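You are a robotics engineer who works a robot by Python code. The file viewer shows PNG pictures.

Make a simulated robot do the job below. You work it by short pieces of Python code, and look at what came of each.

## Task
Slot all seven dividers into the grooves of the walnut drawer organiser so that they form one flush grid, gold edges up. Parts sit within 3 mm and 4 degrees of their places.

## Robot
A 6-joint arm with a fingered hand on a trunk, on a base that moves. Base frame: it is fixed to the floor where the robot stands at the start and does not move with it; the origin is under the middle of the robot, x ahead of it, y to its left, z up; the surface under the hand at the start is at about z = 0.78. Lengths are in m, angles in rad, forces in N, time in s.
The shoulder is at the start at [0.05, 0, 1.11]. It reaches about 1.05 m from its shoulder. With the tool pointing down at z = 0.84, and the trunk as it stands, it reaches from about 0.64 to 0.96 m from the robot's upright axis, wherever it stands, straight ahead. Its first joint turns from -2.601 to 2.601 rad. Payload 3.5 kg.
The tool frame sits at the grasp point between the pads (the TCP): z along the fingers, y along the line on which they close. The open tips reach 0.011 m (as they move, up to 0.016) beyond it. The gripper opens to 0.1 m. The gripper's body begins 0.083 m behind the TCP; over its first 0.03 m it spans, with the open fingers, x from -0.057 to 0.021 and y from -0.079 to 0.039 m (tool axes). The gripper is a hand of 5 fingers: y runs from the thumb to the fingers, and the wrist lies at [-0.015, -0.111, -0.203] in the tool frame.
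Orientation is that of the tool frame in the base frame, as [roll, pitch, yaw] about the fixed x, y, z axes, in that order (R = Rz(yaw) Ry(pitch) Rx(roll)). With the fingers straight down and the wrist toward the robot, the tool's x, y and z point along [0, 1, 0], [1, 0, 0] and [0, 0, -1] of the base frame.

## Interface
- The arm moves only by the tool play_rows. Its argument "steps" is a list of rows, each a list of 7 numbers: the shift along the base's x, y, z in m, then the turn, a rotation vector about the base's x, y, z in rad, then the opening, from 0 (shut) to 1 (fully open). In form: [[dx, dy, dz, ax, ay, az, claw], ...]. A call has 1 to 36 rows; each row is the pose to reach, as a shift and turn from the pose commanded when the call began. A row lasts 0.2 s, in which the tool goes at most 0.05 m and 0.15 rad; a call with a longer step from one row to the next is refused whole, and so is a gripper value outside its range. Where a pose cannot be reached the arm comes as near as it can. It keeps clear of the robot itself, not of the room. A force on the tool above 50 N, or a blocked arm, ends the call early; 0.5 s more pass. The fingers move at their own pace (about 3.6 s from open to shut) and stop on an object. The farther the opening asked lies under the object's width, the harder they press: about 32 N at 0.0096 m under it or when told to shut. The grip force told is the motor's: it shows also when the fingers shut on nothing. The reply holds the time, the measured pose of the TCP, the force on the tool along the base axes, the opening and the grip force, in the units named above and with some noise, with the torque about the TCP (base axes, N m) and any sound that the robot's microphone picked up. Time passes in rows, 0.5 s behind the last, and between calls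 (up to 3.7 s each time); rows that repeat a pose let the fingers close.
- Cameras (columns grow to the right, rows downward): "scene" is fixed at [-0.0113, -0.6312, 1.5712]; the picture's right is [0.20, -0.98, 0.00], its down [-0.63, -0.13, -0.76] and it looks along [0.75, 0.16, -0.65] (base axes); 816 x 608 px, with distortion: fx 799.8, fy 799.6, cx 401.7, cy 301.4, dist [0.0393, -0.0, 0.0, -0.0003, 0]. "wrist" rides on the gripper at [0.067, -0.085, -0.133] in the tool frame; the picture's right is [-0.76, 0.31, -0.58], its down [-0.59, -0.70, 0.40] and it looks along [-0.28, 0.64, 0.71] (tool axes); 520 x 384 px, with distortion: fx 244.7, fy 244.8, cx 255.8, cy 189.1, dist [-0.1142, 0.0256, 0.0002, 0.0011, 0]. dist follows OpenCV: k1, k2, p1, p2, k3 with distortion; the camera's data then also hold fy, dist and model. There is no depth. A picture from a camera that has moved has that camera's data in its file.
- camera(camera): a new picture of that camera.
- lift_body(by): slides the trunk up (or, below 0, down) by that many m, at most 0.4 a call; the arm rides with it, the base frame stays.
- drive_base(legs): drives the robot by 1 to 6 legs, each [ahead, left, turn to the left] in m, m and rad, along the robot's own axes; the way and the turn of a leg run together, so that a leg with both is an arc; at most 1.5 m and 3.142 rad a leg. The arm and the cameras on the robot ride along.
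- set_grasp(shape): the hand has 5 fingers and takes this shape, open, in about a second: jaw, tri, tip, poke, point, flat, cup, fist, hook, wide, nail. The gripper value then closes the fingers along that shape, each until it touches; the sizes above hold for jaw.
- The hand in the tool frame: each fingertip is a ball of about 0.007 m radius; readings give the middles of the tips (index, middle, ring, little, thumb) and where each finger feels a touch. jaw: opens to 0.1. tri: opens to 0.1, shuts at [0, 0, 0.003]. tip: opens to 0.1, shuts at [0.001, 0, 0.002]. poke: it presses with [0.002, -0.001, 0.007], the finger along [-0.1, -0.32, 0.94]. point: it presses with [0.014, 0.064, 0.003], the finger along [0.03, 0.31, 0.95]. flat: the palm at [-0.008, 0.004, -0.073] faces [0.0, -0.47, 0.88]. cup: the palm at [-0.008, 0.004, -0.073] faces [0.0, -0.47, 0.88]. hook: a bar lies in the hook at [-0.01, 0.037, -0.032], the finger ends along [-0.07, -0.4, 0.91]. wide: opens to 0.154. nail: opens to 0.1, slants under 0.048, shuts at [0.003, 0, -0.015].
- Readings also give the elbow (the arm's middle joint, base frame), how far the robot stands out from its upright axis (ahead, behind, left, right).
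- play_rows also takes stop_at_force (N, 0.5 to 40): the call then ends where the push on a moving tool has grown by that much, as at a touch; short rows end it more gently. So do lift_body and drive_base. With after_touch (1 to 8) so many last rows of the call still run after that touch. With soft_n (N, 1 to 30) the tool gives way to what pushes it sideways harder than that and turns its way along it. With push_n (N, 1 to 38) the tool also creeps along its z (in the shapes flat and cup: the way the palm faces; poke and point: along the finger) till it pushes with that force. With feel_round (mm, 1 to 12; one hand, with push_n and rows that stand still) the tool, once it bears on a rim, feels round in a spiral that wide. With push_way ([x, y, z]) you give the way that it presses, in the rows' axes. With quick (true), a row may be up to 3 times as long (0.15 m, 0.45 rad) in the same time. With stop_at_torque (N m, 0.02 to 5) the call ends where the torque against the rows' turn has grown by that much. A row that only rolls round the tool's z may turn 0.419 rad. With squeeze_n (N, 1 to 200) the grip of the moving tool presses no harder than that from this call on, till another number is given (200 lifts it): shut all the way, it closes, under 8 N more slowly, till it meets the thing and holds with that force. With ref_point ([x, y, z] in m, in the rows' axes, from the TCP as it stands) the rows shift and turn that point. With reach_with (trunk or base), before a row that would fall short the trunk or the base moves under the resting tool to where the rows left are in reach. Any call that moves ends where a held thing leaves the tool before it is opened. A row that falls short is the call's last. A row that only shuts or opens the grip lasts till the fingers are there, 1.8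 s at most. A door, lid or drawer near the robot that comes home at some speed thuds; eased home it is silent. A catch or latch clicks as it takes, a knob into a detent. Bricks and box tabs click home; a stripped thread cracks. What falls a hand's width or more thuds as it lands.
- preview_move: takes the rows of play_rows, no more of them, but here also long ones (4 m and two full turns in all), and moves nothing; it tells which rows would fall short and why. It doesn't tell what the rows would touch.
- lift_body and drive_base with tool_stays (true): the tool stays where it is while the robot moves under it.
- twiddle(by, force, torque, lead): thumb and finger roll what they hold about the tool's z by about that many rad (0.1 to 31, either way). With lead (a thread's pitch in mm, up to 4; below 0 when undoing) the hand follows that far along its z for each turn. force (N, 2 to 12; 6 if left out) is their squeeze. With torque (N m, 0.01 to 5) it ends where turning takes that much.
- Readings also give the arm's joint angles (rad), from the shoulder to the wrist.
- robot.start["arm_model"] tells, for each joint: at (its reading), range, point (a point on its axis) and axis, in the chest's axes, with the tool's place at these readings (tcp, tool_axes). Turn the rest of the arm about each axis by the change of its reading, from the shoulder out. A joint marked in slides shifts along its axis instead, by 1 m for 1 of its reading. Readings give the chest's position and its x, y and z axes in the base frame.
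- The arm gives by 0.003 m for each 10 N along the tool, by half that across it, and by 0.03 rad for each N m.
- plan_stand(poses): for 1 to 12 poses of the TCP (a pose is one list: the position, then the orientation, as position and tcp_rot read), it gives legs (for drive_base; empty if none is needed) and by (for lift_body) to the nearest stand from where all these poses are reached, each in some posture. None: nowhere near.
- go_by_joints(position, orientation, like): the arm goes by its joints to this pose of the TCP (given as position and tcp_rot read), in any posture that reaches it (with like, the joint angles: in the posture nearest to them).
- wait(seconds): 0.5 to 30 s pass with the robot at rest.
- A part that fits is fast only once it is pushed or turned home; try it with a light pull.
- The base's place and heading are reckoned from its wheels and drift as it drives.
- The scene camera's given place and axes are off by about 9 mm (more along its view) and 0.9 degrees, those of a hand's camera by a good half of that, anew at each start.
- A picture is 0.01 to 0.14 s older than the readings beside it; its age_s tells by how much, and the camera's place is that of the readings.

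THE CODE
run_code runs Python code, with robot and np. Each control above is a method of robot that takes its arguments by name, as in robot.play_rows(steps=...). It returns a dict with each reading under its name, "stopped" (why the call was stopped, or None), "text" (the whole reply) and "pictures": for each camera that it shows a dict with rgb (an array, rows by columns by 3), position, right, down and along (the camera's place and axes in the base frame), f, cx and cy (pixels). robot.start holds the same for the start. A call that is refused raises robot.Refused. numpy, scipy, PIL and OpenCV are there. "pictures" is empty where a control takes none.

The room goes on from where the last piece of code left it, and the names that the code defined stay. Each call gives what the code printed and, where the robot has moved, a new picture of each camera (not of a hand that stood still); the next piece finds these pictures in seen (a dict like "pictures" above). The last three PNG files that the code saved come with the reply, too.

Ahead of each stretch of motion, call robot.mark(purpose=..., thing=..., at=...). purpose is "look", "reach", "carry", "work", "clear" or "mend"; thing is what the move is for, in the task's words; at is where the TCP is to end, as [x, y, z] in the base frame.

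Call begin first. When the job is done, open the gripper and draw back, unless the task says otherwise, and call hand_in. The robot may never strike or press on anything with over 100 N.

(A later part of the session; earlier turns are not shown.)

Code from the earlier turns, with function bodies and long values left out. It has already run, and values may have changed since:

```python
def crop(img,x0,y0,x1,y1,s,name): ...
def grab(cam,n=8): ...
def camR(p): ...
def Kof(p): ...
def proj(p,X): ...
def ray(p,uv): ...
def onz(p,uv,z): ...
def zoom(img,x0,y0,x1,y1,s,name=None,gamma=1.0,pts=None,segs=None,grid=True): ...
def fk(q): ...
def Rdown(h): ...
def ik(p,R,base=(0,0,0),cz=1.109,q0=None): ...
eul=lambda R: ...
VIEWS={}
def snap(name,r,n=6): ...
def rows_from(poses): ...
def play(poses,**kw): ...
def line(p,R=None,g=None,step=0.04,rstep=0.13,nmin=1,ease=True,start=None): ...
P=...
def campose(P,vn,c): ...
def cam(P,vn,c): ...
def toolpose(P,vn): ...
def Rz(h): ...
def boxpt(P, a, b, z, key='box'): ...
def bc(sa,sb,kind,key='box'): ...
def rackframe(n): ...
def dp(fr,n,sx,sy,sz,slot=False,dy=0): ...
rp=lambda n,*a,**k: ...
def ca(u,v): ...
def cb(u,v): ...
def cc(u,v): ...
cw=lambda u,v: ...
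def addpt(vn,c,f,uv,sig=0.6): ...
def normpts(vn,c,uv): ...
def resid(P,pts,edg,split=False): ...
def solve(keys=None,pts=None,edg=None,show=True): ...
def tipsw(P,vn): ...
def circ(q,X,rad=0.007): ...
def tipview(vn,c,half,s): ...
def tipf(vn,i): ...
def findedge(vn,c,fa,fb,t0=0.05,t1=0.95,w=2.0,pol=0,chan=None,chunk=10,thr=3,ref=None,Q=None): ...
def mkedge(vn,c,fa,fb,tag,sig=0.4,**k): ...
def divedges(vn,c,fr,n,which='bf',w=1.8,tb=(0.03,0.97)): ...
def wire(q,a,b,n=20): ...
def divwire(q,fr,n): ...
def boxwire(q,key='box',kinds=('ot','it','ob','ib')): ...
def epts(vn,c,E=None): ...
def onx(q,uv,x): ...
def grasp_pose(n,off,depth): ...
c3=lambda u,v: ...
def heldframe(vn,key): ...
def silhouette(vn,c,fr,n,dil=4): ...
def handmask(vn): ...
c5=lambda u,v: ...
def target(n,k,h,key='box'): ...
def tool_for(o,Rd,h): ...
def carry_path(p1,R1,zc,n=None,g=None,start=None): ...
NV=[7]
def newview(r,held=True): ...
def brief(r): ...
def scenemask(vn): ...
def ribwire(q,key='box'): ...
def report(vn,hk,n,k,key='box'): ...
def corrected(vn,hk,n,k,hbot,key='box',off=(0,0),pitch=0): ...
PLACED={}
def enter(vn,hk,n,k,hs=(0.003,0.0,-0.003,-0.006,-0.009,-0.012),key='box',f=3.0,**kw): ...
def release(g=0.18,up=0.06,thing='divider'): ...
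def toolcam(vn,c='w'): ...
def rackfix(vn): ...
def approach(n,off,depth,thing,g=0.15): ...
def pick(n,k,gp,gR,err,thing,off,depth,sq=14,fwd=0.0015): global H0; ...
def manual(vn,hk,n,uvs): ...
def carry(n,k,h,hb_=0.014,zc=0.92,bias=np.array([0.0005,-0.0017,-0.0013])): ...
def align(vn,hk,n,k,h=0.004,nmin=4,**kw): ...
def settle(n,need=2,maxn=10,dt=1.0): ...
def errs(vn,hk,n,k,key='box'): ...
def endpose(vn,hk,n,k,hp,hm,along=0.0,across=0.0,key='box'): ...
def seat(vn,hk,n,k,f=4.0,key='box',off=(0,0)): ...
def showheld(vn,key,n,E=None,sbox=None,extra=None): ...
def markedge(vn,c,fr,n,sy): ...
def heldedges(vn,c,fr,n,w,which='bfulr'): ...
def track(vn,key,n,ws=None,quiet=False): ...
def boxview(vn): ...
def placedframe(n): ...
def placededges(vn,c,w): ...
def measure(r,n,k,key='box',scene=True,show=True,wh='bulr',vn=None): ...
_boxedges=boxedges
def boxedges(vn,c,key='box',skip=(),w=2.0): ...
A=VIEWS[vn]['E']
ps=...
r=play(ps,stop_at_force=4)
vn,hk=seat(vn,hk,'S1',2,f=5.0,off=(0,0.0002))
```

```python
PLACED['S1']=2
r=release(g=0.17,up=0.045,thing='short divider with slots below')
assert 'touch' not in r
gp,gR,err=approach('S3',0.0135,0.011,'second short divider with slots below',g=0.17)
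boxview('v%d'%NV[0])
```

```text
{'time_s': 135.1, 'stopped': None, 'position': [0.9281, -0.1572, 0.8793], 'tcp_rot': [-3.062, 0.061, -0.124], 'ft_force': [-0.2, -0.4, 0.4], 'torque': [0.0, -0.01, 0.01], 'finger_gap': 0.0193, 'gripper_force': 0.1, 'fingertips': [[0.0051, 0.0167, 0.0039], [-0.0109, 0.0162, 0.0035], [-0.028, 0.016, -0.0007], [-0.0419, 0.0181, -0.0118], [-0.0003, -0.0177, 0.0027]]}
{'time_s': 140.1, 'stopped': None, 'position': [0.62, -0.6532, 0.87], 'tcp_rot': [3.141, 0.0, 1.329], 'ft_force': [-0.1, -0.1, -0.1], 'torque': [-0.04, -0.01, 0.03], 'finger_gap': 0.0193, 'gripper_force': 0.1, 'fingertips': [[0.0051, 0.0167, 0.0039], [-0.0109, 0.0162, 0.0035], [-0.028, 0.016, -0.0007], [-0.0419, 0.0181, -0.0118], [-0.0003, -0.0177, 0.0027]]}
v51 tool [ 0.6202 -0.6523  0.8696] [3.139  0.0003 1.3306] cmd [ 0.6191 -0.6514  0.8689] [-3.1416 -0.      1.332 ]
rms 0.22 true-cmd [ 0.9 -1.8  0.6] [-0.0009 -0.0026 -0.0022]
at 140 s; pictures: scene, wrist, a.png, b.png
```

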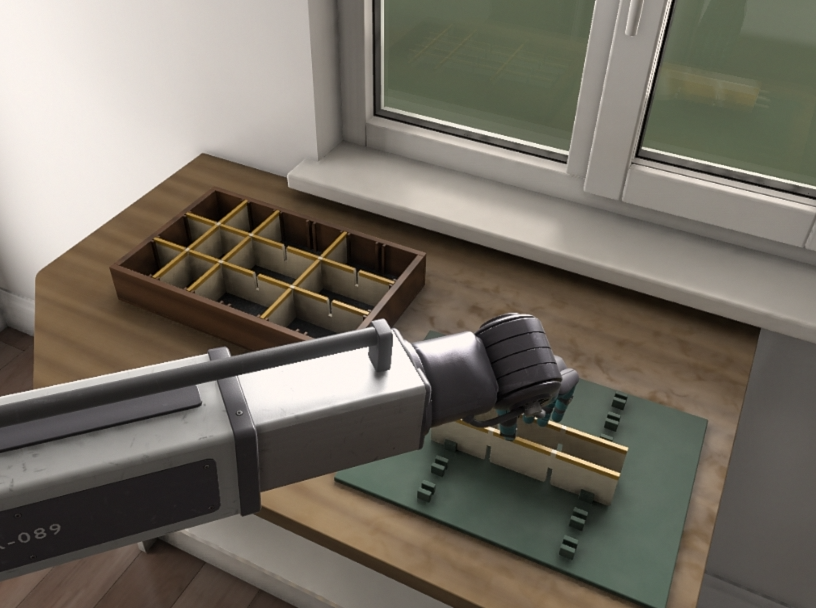

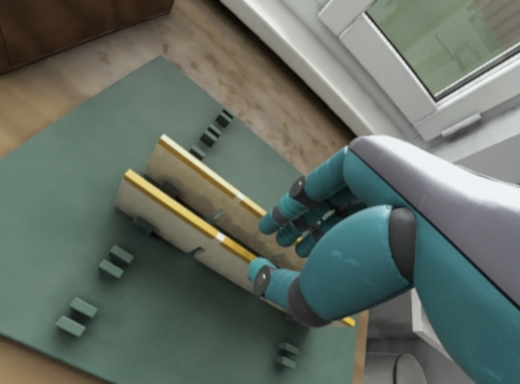

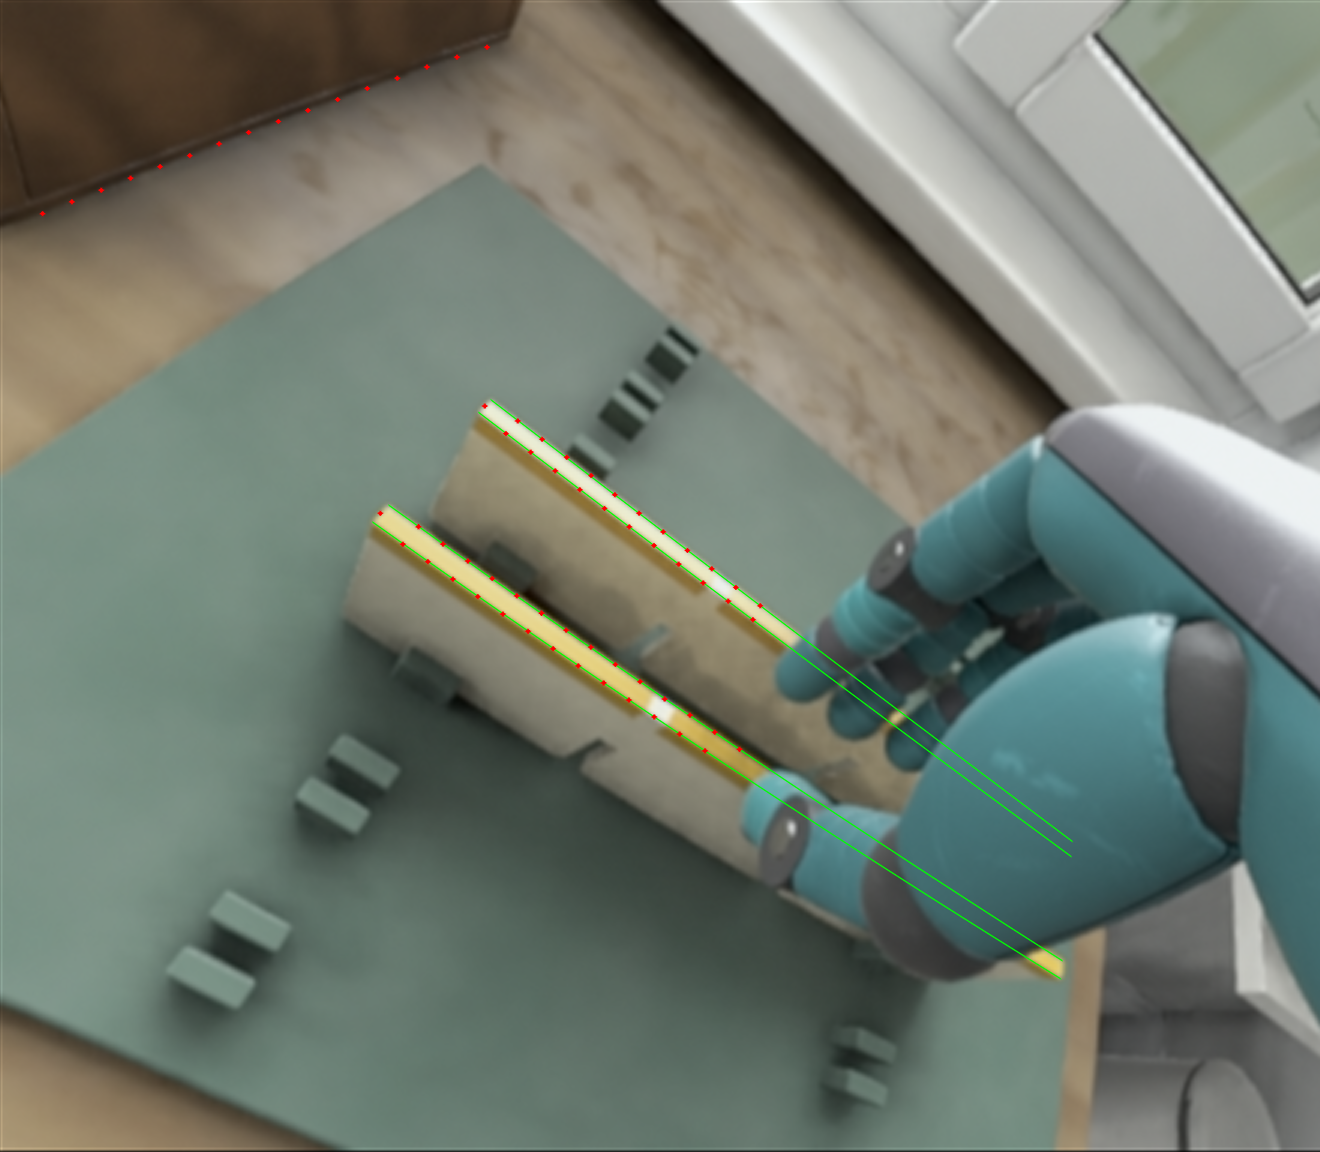

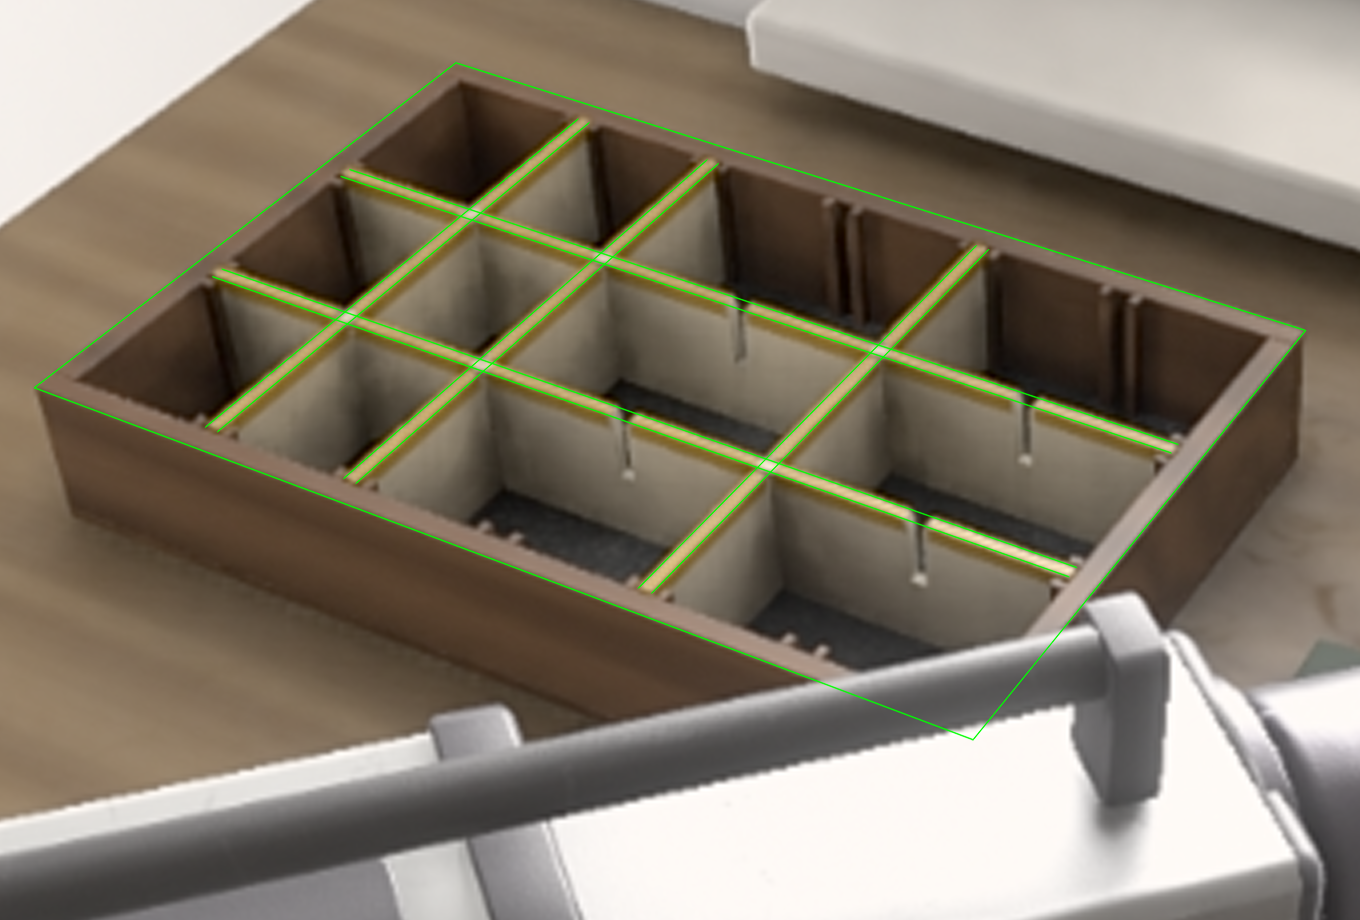

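```python
err[2]=-0.0012
vn,hk=pick('S3',0,gp,gR,err,'second short divider with slots below',0.0135,0.011,sq=20,fwd=0.002)
h=P[hk].copy()
if abs(h[2]+0.0105)<0.004 and abs(h[4])<0.08 and -0.05<h[5]<0.33:
    h=np.array([-0.0145,-0.0045,h[2]+0.001,0.4*h[3]-0.04,0.6*h[4]+0.045,0.3*h[5]+0.1])
    r=carry('S3',0,h,hb_=0.013,zc=0.922); vn,hk=measure(r,'S3',0)
```

```text
{'time_s': 143.9, 'stopped': None, 'position': [0.6207, -0.6498, 0.8356], 'tcp_rot': [3.14, -0.001, 1.332], 'ft_force': [-0.8, -0.3, 0.5], 'mean force': [-0.02, 0.16, 0.21], 'torque': [0.05, 0.03, 0.13], 'finger_gap': 0.0052, 'gripper_force': 20.1, 'fingertips': [[0.0063, 0.008, 0.0021], [-0.0099, 0.0078, 0.0037], [-0.0272, 0.0081, -0.0002], [-0.042, 0.0094, -0.0117], [0.0003, -0.0071, 0.002]], 'touch': [[0.0065, 0.0029, 0.0017], [-0.0099, 0.0022, 0.0036], [-0.0277, 0.0025, -0.0003], None, [-0.0001, -0.002, 0.0022]]}
{'time_s': 145.7, 'stopped': None, 'position': [0.6198, -0.6515, 0.9189], 'tcp_rot': [3.14, 0.001, 1.328], 'ft_force': [0.2, 0.3, -0.2], 'torque': [0.01, -0.02, 0.0], 'finger_gap': 0.0039, 'gripper_force': 19.7, 'fingertips': [[0.0064, 0.0126, 0.0025], [-0.0123, 0.0055, 0.0027], [-0.0275, 0.0035, -0.0006], [-0.0429, 0.0065, -0.012], [0.0034, -0.005, 0.0021]], 'touch': [[0.0069, 0.0074, 0.0019], [-0.0113, 0.001, 0.0036], None, None, [0.0013, 0.0006, 0.0018]]}
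v52 tool [ 0.6204 -0.6517  0.9183] [ 3.1393 -0.0031  1.3278] cmd [ 0.6201 -0.6501  0.9201] [-3.1416 -0.      1.332 ]
h52 [-0.012  -0.0006 -0.0107  0.1476 -0.0239  0.3371] rms 0.52 ['hback', 'hbot', 'hendl', 'hendr', 'htipl', 'htipr']
at 146 s; pictures: scene, wrist, a.png, b.png
```

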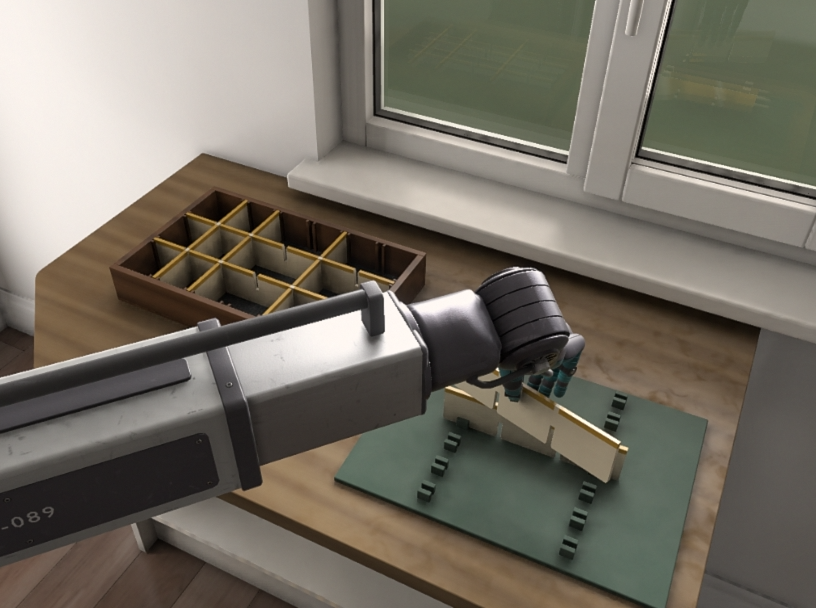

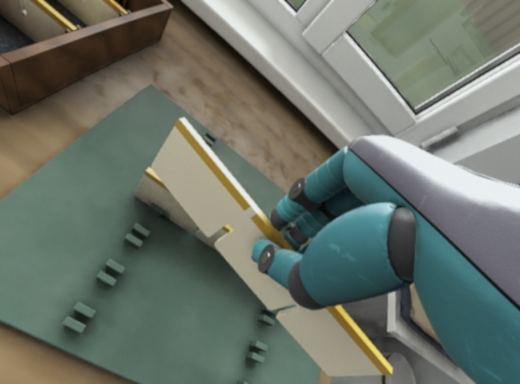

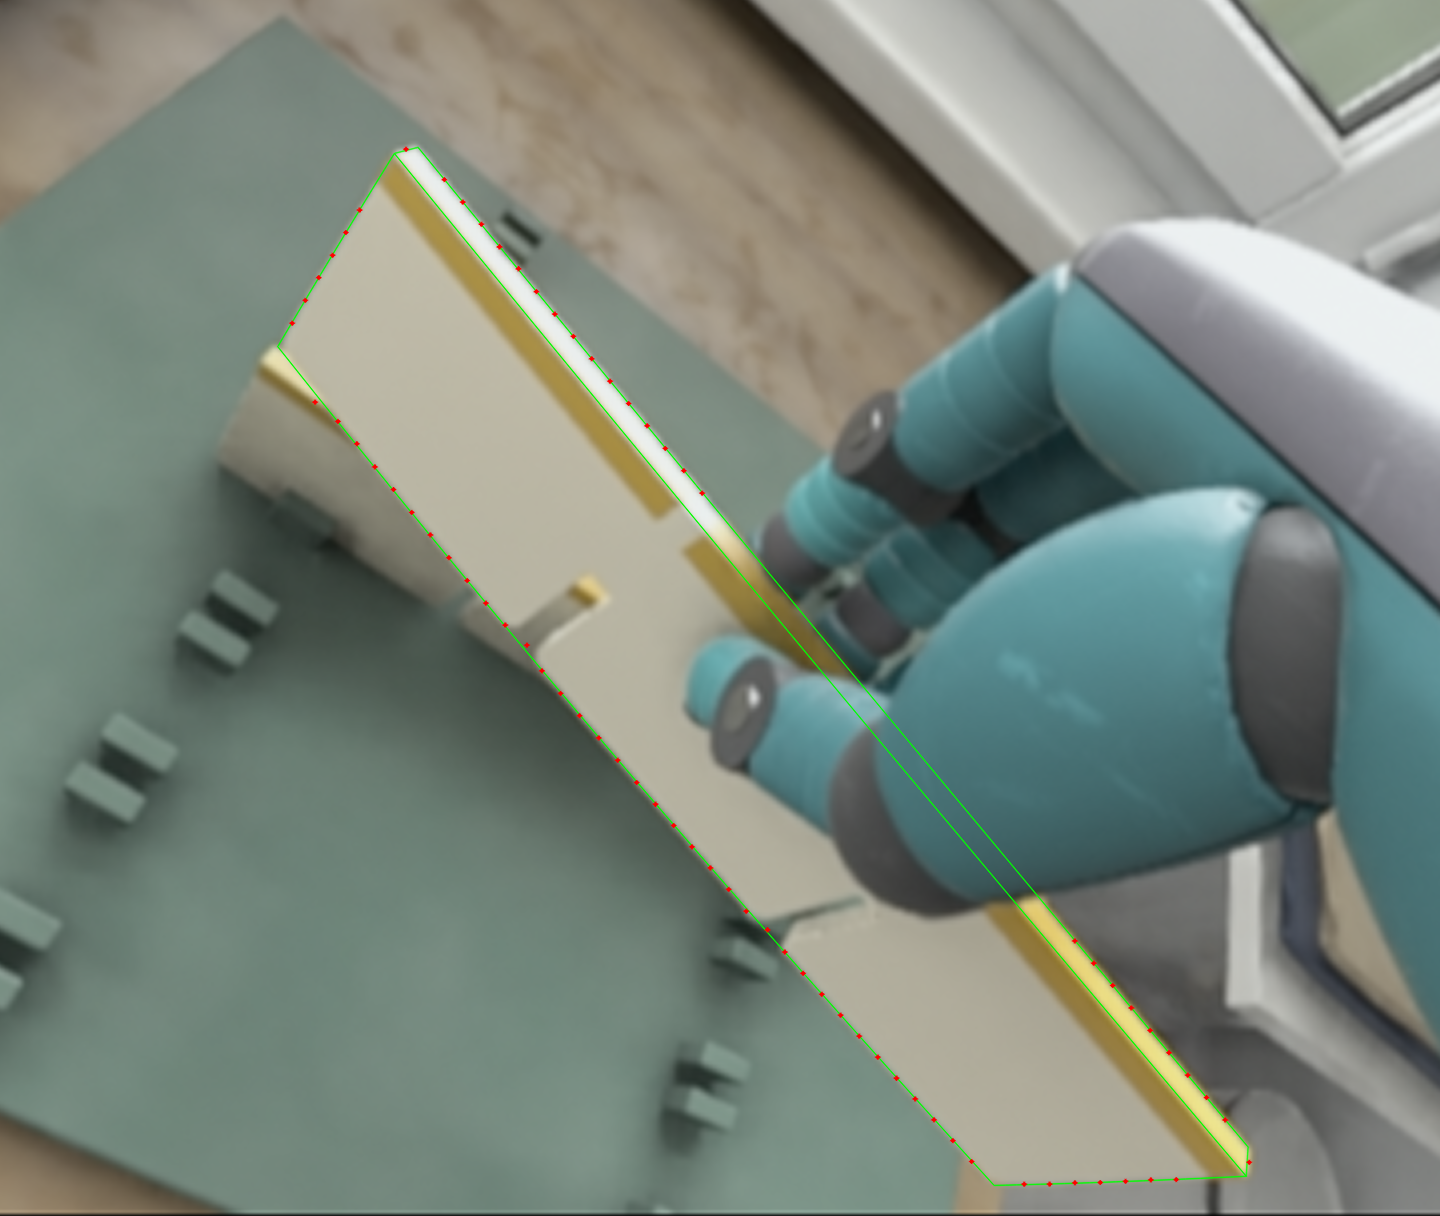

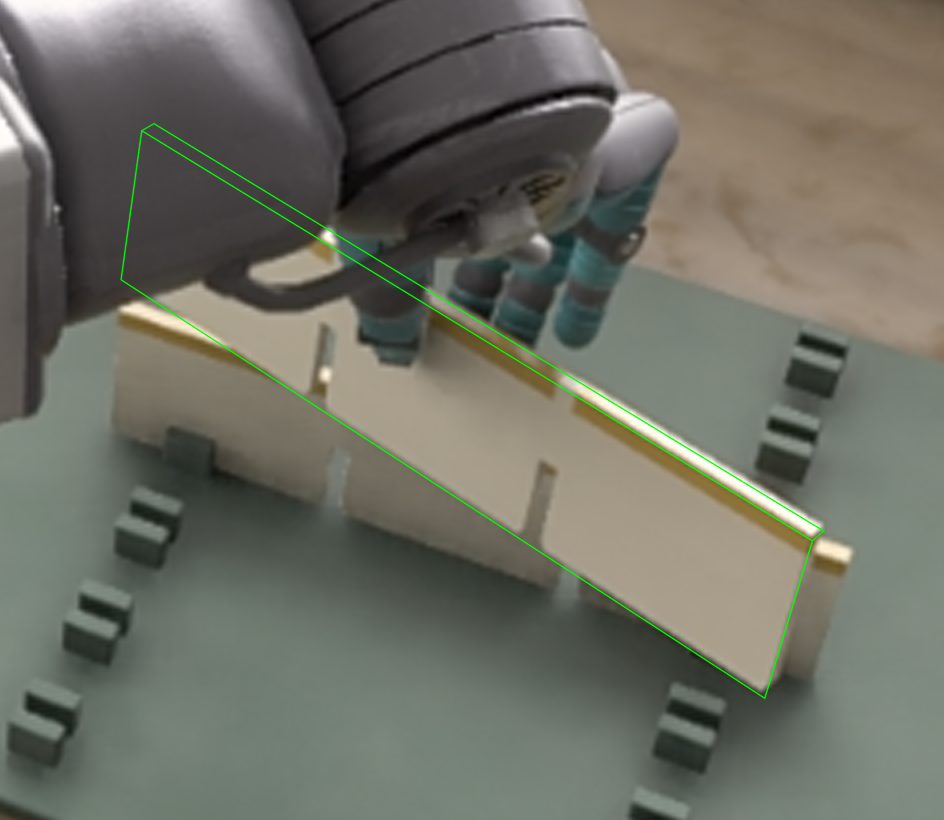

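```python
h=np.array([-0.0135,-0.002,-0.0102,0.09,0.01,0.28])
r=carry('S3',0,h,hb_=0.014,zc=0.922); vn,hk=measure(r,'S3',0)
```

```text
{'time_s': 149.9, 'stopped': None, 'position': [0.8965, -0.2734, 0.9034], 'tcp_rot': [3.054, 0.024, 0.004], 'ft_force': [0.3, 0.4, -0.8], 'torque': [-0.04, -0.03, 0.02], 'finger_gap': 0.0041, 'gripper_force': 20.1, 'fingertips': [[0.0054, 0.0099, 0.0015], [-0.0123, 0.0055, 0.0027], [-0.0275, 0.0035, -0.0006], [-0.0429, 0.0065, -0.012], [0.0002, -0.006, 0.0018]], 'touch': [[0.0063, 0.0058, 0.0026], [-0.0111, 0.0012, 0.0027], None, None, [-0.0017, -0.0013, 0.0029]]}
v53 tool [ 0.896  -0.2735  0.9033] [3.0539 0.023  0.0066] cmd [ 0.8941 -0.2723  0.9046] [3.0541 0.0224 0.0067]
h53 [-0.0143 -0.0023 -0.0101  0.051  -0.0085  0.2435] rms 0.35 ['hback', 'hbot', 'hendl', 'hendr', 'htipl', 'htipr']
box in scene px [('nearot', -0.16), ('nearit', -0.08), ('farot', 0.01), ('farit', 0.2), ('leftot', 0.01), ('leftit', 0.01), ('rightot', -0.01), ('rightit', 0.15)]
d [-0.0004  0.0001 -0.0015 -0.0029  0.003  -0.0011] h [-0.014  -0.0021 -0.01    0.0499 -0.0122  0.2459] rms [0.8, 0.41, 1.39] {'pS5': array([-0.0002,  0.    , -0.0036]), 'pS2': array([-0.0007,  0.    , -0.0007]), 'pL1': array([0.0003, 0.    , 0.0014]), 'pL2': array([0.0001, 0.    , 0.0001]), 'pS1': array([-0.0002,  0.    , -0.0006])}
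true-cmd [ 1.  -1.5 -2.2] [-0.0031  0.0037 -0.0012]
+end bottom (across,along,height) mm [-1.4 -1.2 10.6]  top [-4.  -0.1 66.2]
-end bottom (across,along,height) mm [ 5.8 -1.  15.4]  top [ 3.2  0.1 71. ]
at 150 s; pictures: scene, wrist, a.png, b.png
```

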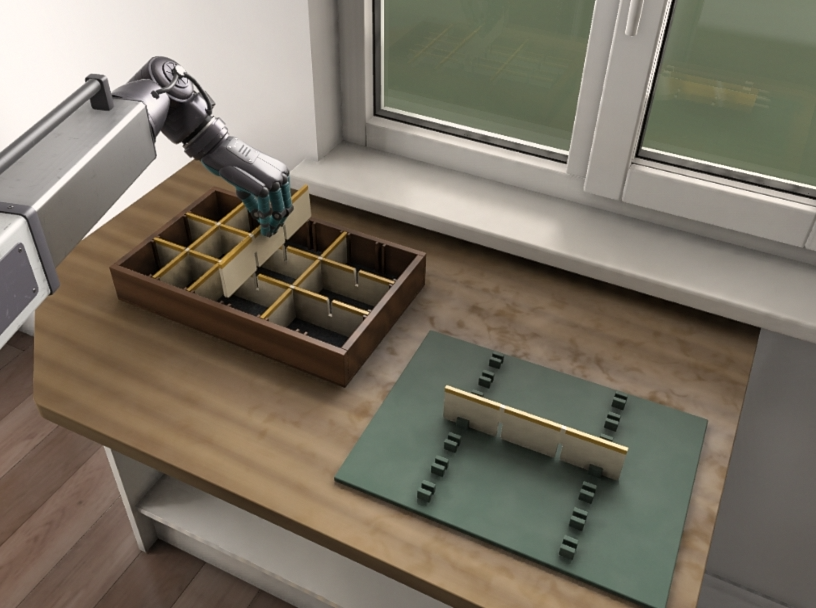

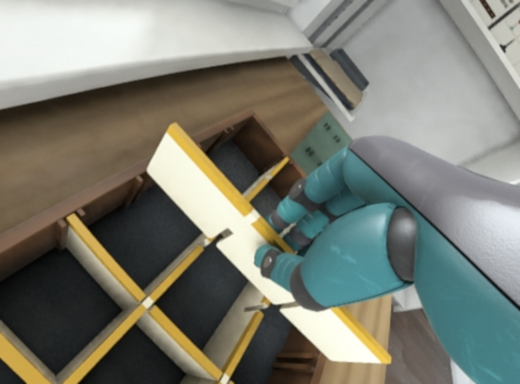

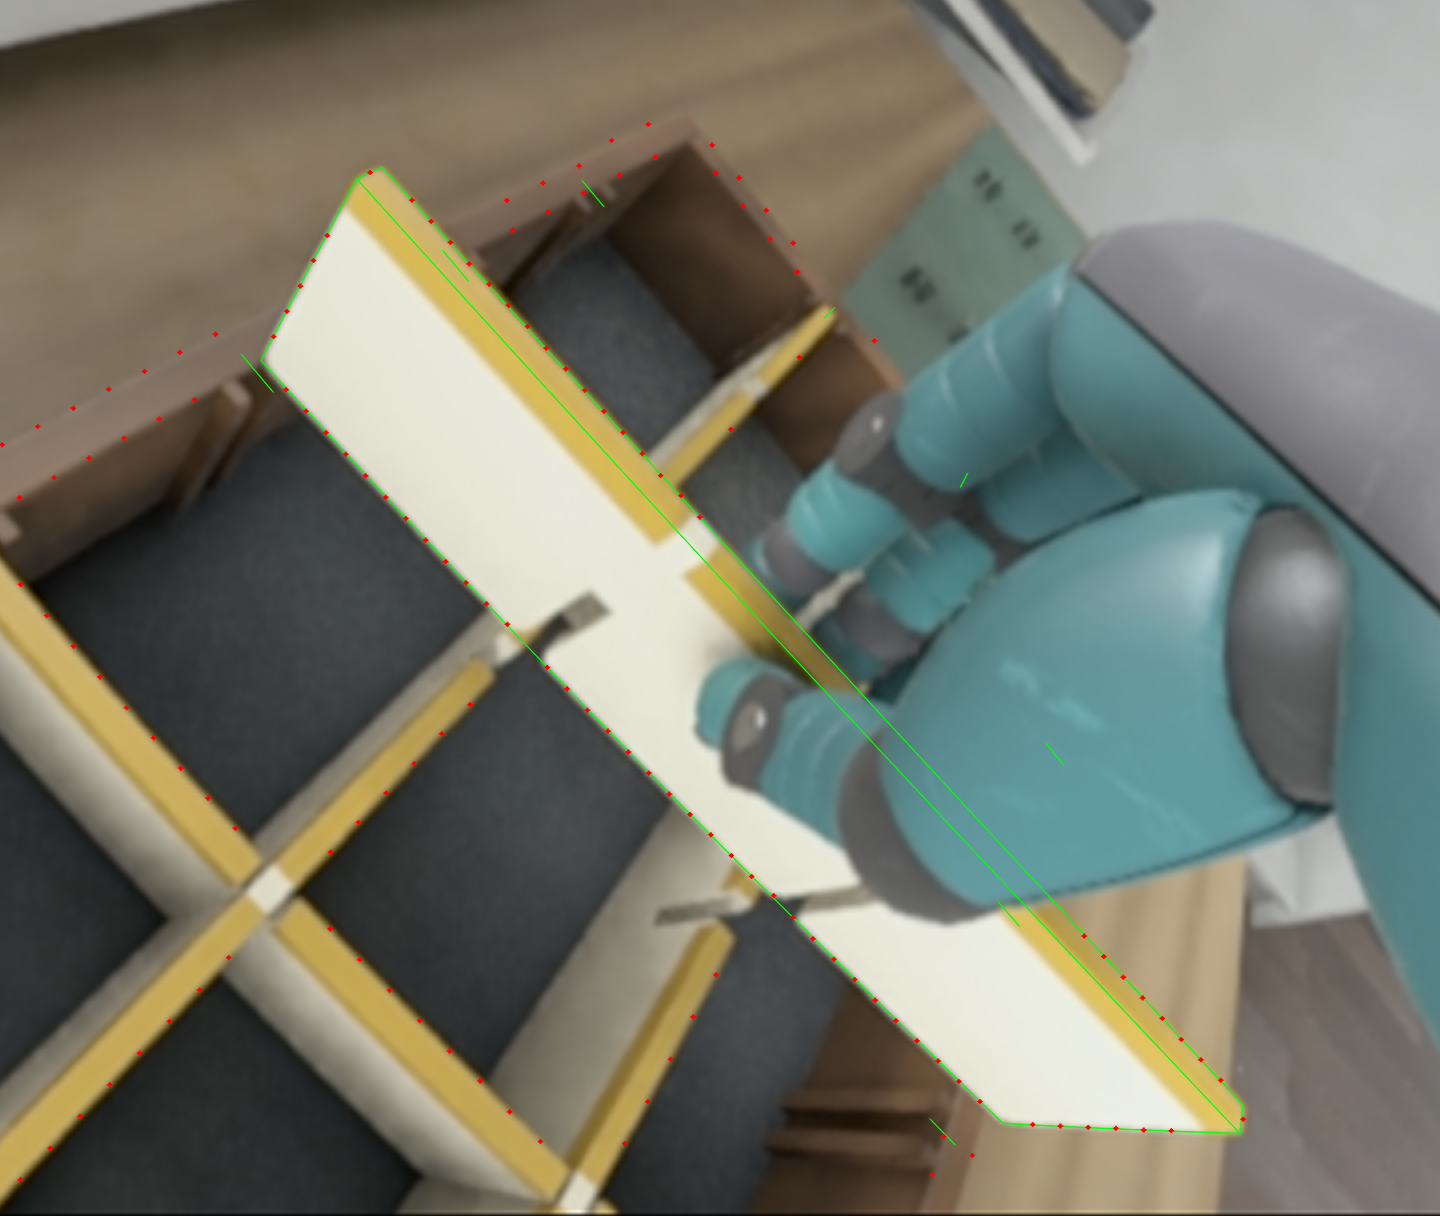

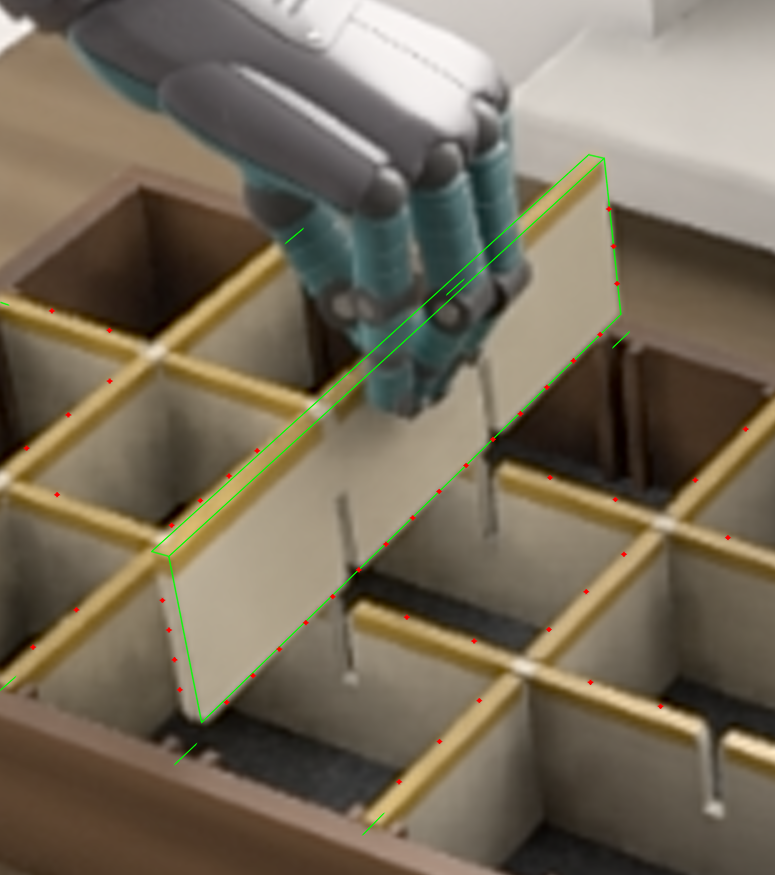

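```python
vn,hk=measure(r,'S3',0,vn=vn,wh='ulr',show=False)
ps=[endpose(vn,hk,'S3',0,hp,hm,-0.0012) for hp,hm in ((.005,.012),(.001,.009),(-.007,.006))]
r=play(ps); brief(r); vn,hk=measure(r,'S3',0,wh='ulr')
```

```text
h53 [-0.0143 -0.0023 -0.0102  0.0508 -0.0082  0.2433] rms 0.36 ['hback', 'hbot', 'hendl', 'hendr', 'htipl', 'htipr']
box in scene px [('nearot', -0.16), ('nearit', -0.08), ('farot', 0.01), ('farit', 0.2), ('leftot', -0.0), ('leftit', 0.01), ('rightot', -0.01), ('rightit', 0.15)]
d [-0.0008 -0.0003 -0.0013 -0.0021  0.0015 -0.001 ] h [-0.0142 -0.0021 -0.01    0.0519 -0.0099  0.2446] rms [0.81, 0.36, 0.33] {'pS5': array([ 0.    , -0.    , -0.0041]), 'pS2': array([-0.0007,  0.    , -0.0007]), 'pL1': array([0.0002, 0.    , 0.0015]), 'pL2': array([0.    , 0.    , 0.0004]), 'pS1': array([-0.0002,  0.    , -0.0006])}
true-cmd [ 0.8 -1.8 -2.2] [-0.0023  0.0022 -0.0011]
+end bottom (across,along,height) mm [-1.3 -1.4 10.9]  top [-3.8 -0.4 66.5]
-end bottom (across,along,height) mm [ 6.2 -1.2 15. ]  top [ 3.8 -0.3 70.6]
{'time_s': 150.9, 'stopped': None, 'position': [0.897, -0.2749, 0.8884], 'tcp_rot': [3.105, 0.045, -0.029], 'ft_force': [0.2, 0.3, -0.4], 'torque': [0.0, 0.0, -0.01], 'finger_gap': 0.0041, 'gripper_force': 19.7, 'fingertips': [[0.0054, 0.0099, 0.0015], [-0.0123, 0.0055, 0.0027], [-0.0275, 0.0035, -0.0006], [-0.0429, 0.0065, -0.012], [0.0002, -0.006, 0.0018]], 'touch': [[0.006, 0.0064, 0.0017], [-0.0108, 0.0006, 0.0027], None, None, [-0.0019, -0.0011, 0.0023]]}
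v54 tool [ 0.8977 -0.2747  0.8901] [ 3.104   0.0453 -0.0285] cmd [ 0.8959 -0.2729  0.8906] [ 3.1053  0.0501 -0.0264]
h54 [-0.0142 -0.0022 -0.0101  0.0502 -0.009   0.2436] rms 0.33 ['hback', 'hbot', 'hendl', 'hendr', 'htipl', 'htipr']
box in scene px [('nearot', -0.17), ('nearit', -0.08), ('farot', 0.05), ('farit', 0.21), ('leftot', -0.0), ('leftit', 0.07), ('rightot', -0.01), ('rightit', 0.15)]
d [-0.0006  0.0007 -0.0014 -0.0028  0.0014  0.0013] h [-0.0141 -0.002  -0.0098  0.0516 -0.0114  0.2455] rms [0.87, 0.35, 1.09] {'pS5': array([-0.0005,  0.    , -0.0026]), 'pS2': array([-0.0004,  0.    , -0.0037]), 'pL1': array([0.0004, 0.    , 0.0013]), 'pL2': array([0.0001, 0.    , 0.001 ]), 'pS1': array([-0.0002,  0.    , -0.0006])}
true-cmd [ 1.1 -1.6 -1.6] [-0.0042 -0.0033 -0.0007]
+end bottom (across,along,height) mm [ 0.  -0.9 -6.1]  top [-0.   2.1 49.5]
-end bottom (across,along,height) mm [-0.2 -0.6  5.9]  top [-0.2  2.4 61.5]
at 151 s; pictures: scene, wrist, a.png, b.png
```

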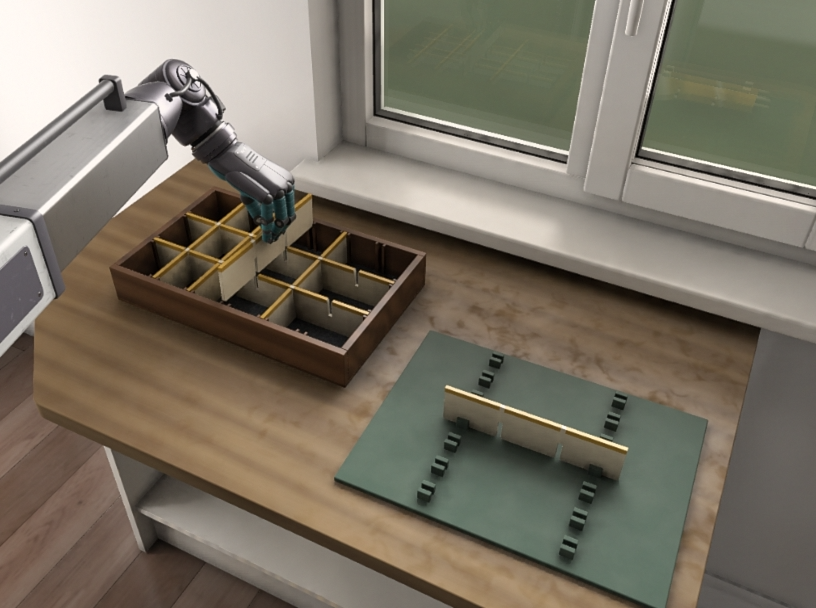

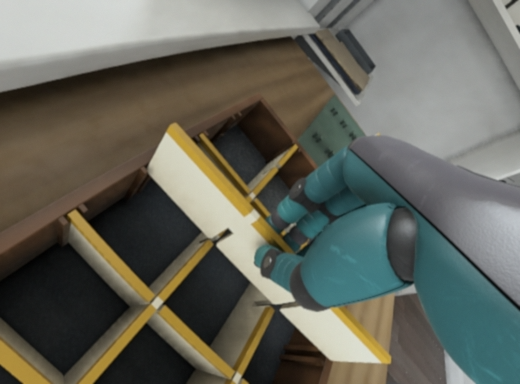

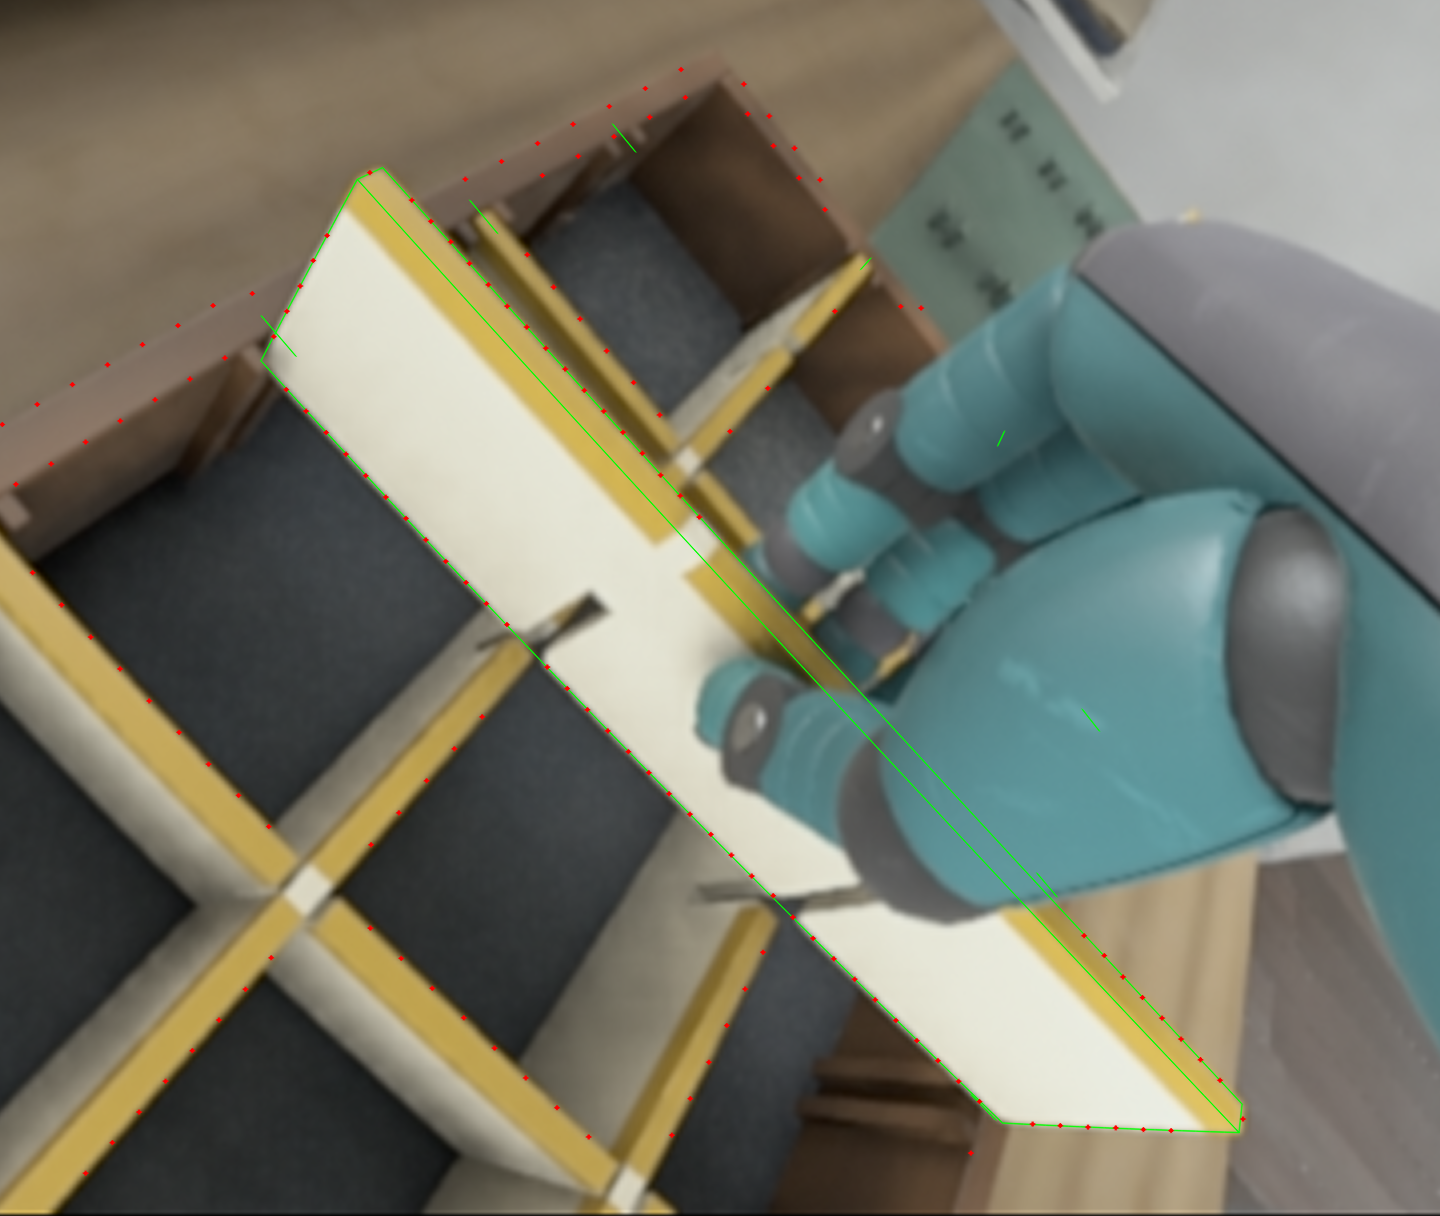

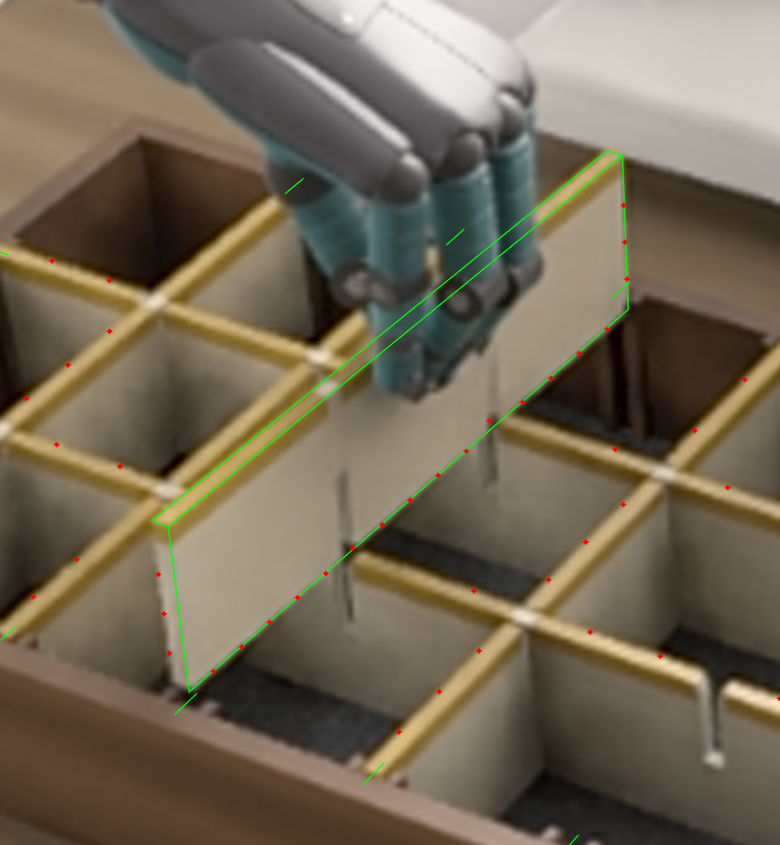

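```python
ps=[endpose(vn,hk,'S3',0,hp,hm,al) for hp,hm,al in ((-.007,.002,.0003),(-.008,-.002,.0003),(-.010,-.008,.0002),(-.014,-.014,0))]
r=play(ps,stop_at_force=4); brief(r); vn,hk=measure(r,'S3',0,wh='ulr')
e=errs(vn,hk,'S3',0)
if not r['stopped'] and e[:,2].max()<-0.008 and np.abs(e[:,:2]).max()<0.002:
    vn,hk=seat(vn,hk,'S3',0,f=5.0)
```

```text
{'time_s': 152.2, 'stopped': None, 'position': [0.8947, -0.2744, 0.8777], 'tcp_rot': [3.095, -0.002, -0.03], 'ft_force': [0.5, 0.0, -0.1], 'torque': [0.0, -0.02, 0.0], 'finger_gap': 0.0042, 'gripper_force': 19.4, 'fingertips': [[0.0054, 0.0099, 0.0015], [-0.0106, 0.0056, 0.0041], [-0.0275, 0.0035, -0.0006], [-0.0429, 0.0065, -0.012], [0.0002, -0.006, 0.0018]], 'touch': [[0.0064, 0.0056, 0.0018], [-0.0103, 0.001, 0.0021], None, None, [-0.002, -0.0019, 0.0034]]}
v55 tool [ 0.8943 -0.2743  0.8765] [ 3.0947 -0.0046 -0.0287] cmd [ 0.8943 -0.2725  0.8775] [ 3.0932 -0.0015 -0.026 ]
h55 [-0.0142 -0.0022 -0.0099  0.05   -0.0051  0.2412] rms 0.7 ['hback', 'hbot', 'hendl', 'hendr', 'htipl', 'htipr']
box in scene px [('nearot', -0.17), ('nearit', -0.1), ('farot', 0.06), ('farit', 0.21), ('leftot', -0.01), ('leftit', 0.03), ('rightot', -0.01), ('rightit', 0.16)]
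d [ 0.0012  0.0007 -0.0006 -0.0021  0.0018 -0.0006] h [-0.0142 -0.0021 -0.0098  0.0502 -0.0052  0.2412] rms [0.86, 0.69, 0.68] {'pS5': array([-0.0005,  0.    , -0.0033]), 'pS2': array([-0.0003,  0.    , -0.0045]), 'pL1': array([0.0003, 0.    , 0.0015]), 'pL2': array([0.0001, 0.    , 0.0002]), 'pS1': array([-0.0002,  0.    , -0.0006])}
true-cmd [ 0.9 -1.3 -1.3] [-0.0007 -0.0014 -0.0033]
+end bottom (across,along,height) mm [ -0.7  -0.2 -13.3]  top [-0.5 -0.4 42.4]
-end bottom (across,along,height) mm [ -0.2  -0.2 -14.1]  top [-0.1 -0.4 41.6]
STOPPED stopped in row 9: the force on the tool changed by as much as was asked; the commanded pose now lies on the row's line, as far along as the tool got
{'time_s': 155.2, 'stopped': "stopped in row 9: the force on the tool changed by as much as was asked; the commanded pose now lies on the row's line, as far along as the tool got", 'position': [0.8943, -0.2735, 0.8344], 'tcp_rot': [3.093, 0.004, -0.029], 'ft_force': [1.6, -0.3, 0.5], 'torque': [-0.03, 0.0, 0.04], 'finger_gap': 0.0041, 'gripper_force': 20.3, 'fingertips': [[0.0047, 0.009, 0.0017], [-0.0128, 0.0047, 0.0029], [-0.0275, 0.0035, -0.0006], [-0.0429, 0.0065, -0.012], [-0.0013, -0.0078, 0.0033]], 'touch': [[0.0047, 0.0055, 0.0028], [-0.012, 0.0, 0.003], None, None, [-0.0021, -0.0016, 0.0027]]}
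>> ["stopped in row 9: the force on the tool changed by as much as was asked; the commanded pose now lies on the row's line, as far along as the tool got"]
v56 tool [ 0.8952 -0.2745  0.8359] [ 3.0938  0.0028 -0.0296] cmd [ 0.8945 -0.273   0.8352] [ 3.092   0.0023 -0.028 ]
+end bottom (across,along,height) mm [  0.   -0.3 -54.2]  top [ 0.2 -0.2  1.5]
-end bottom (across,along,height) mm [  0.4  -0.3 -53.6]  top [ 0.5 -0.2  2.1]
at 155 s; pictures: scene, wrist, a.png, b.png
```

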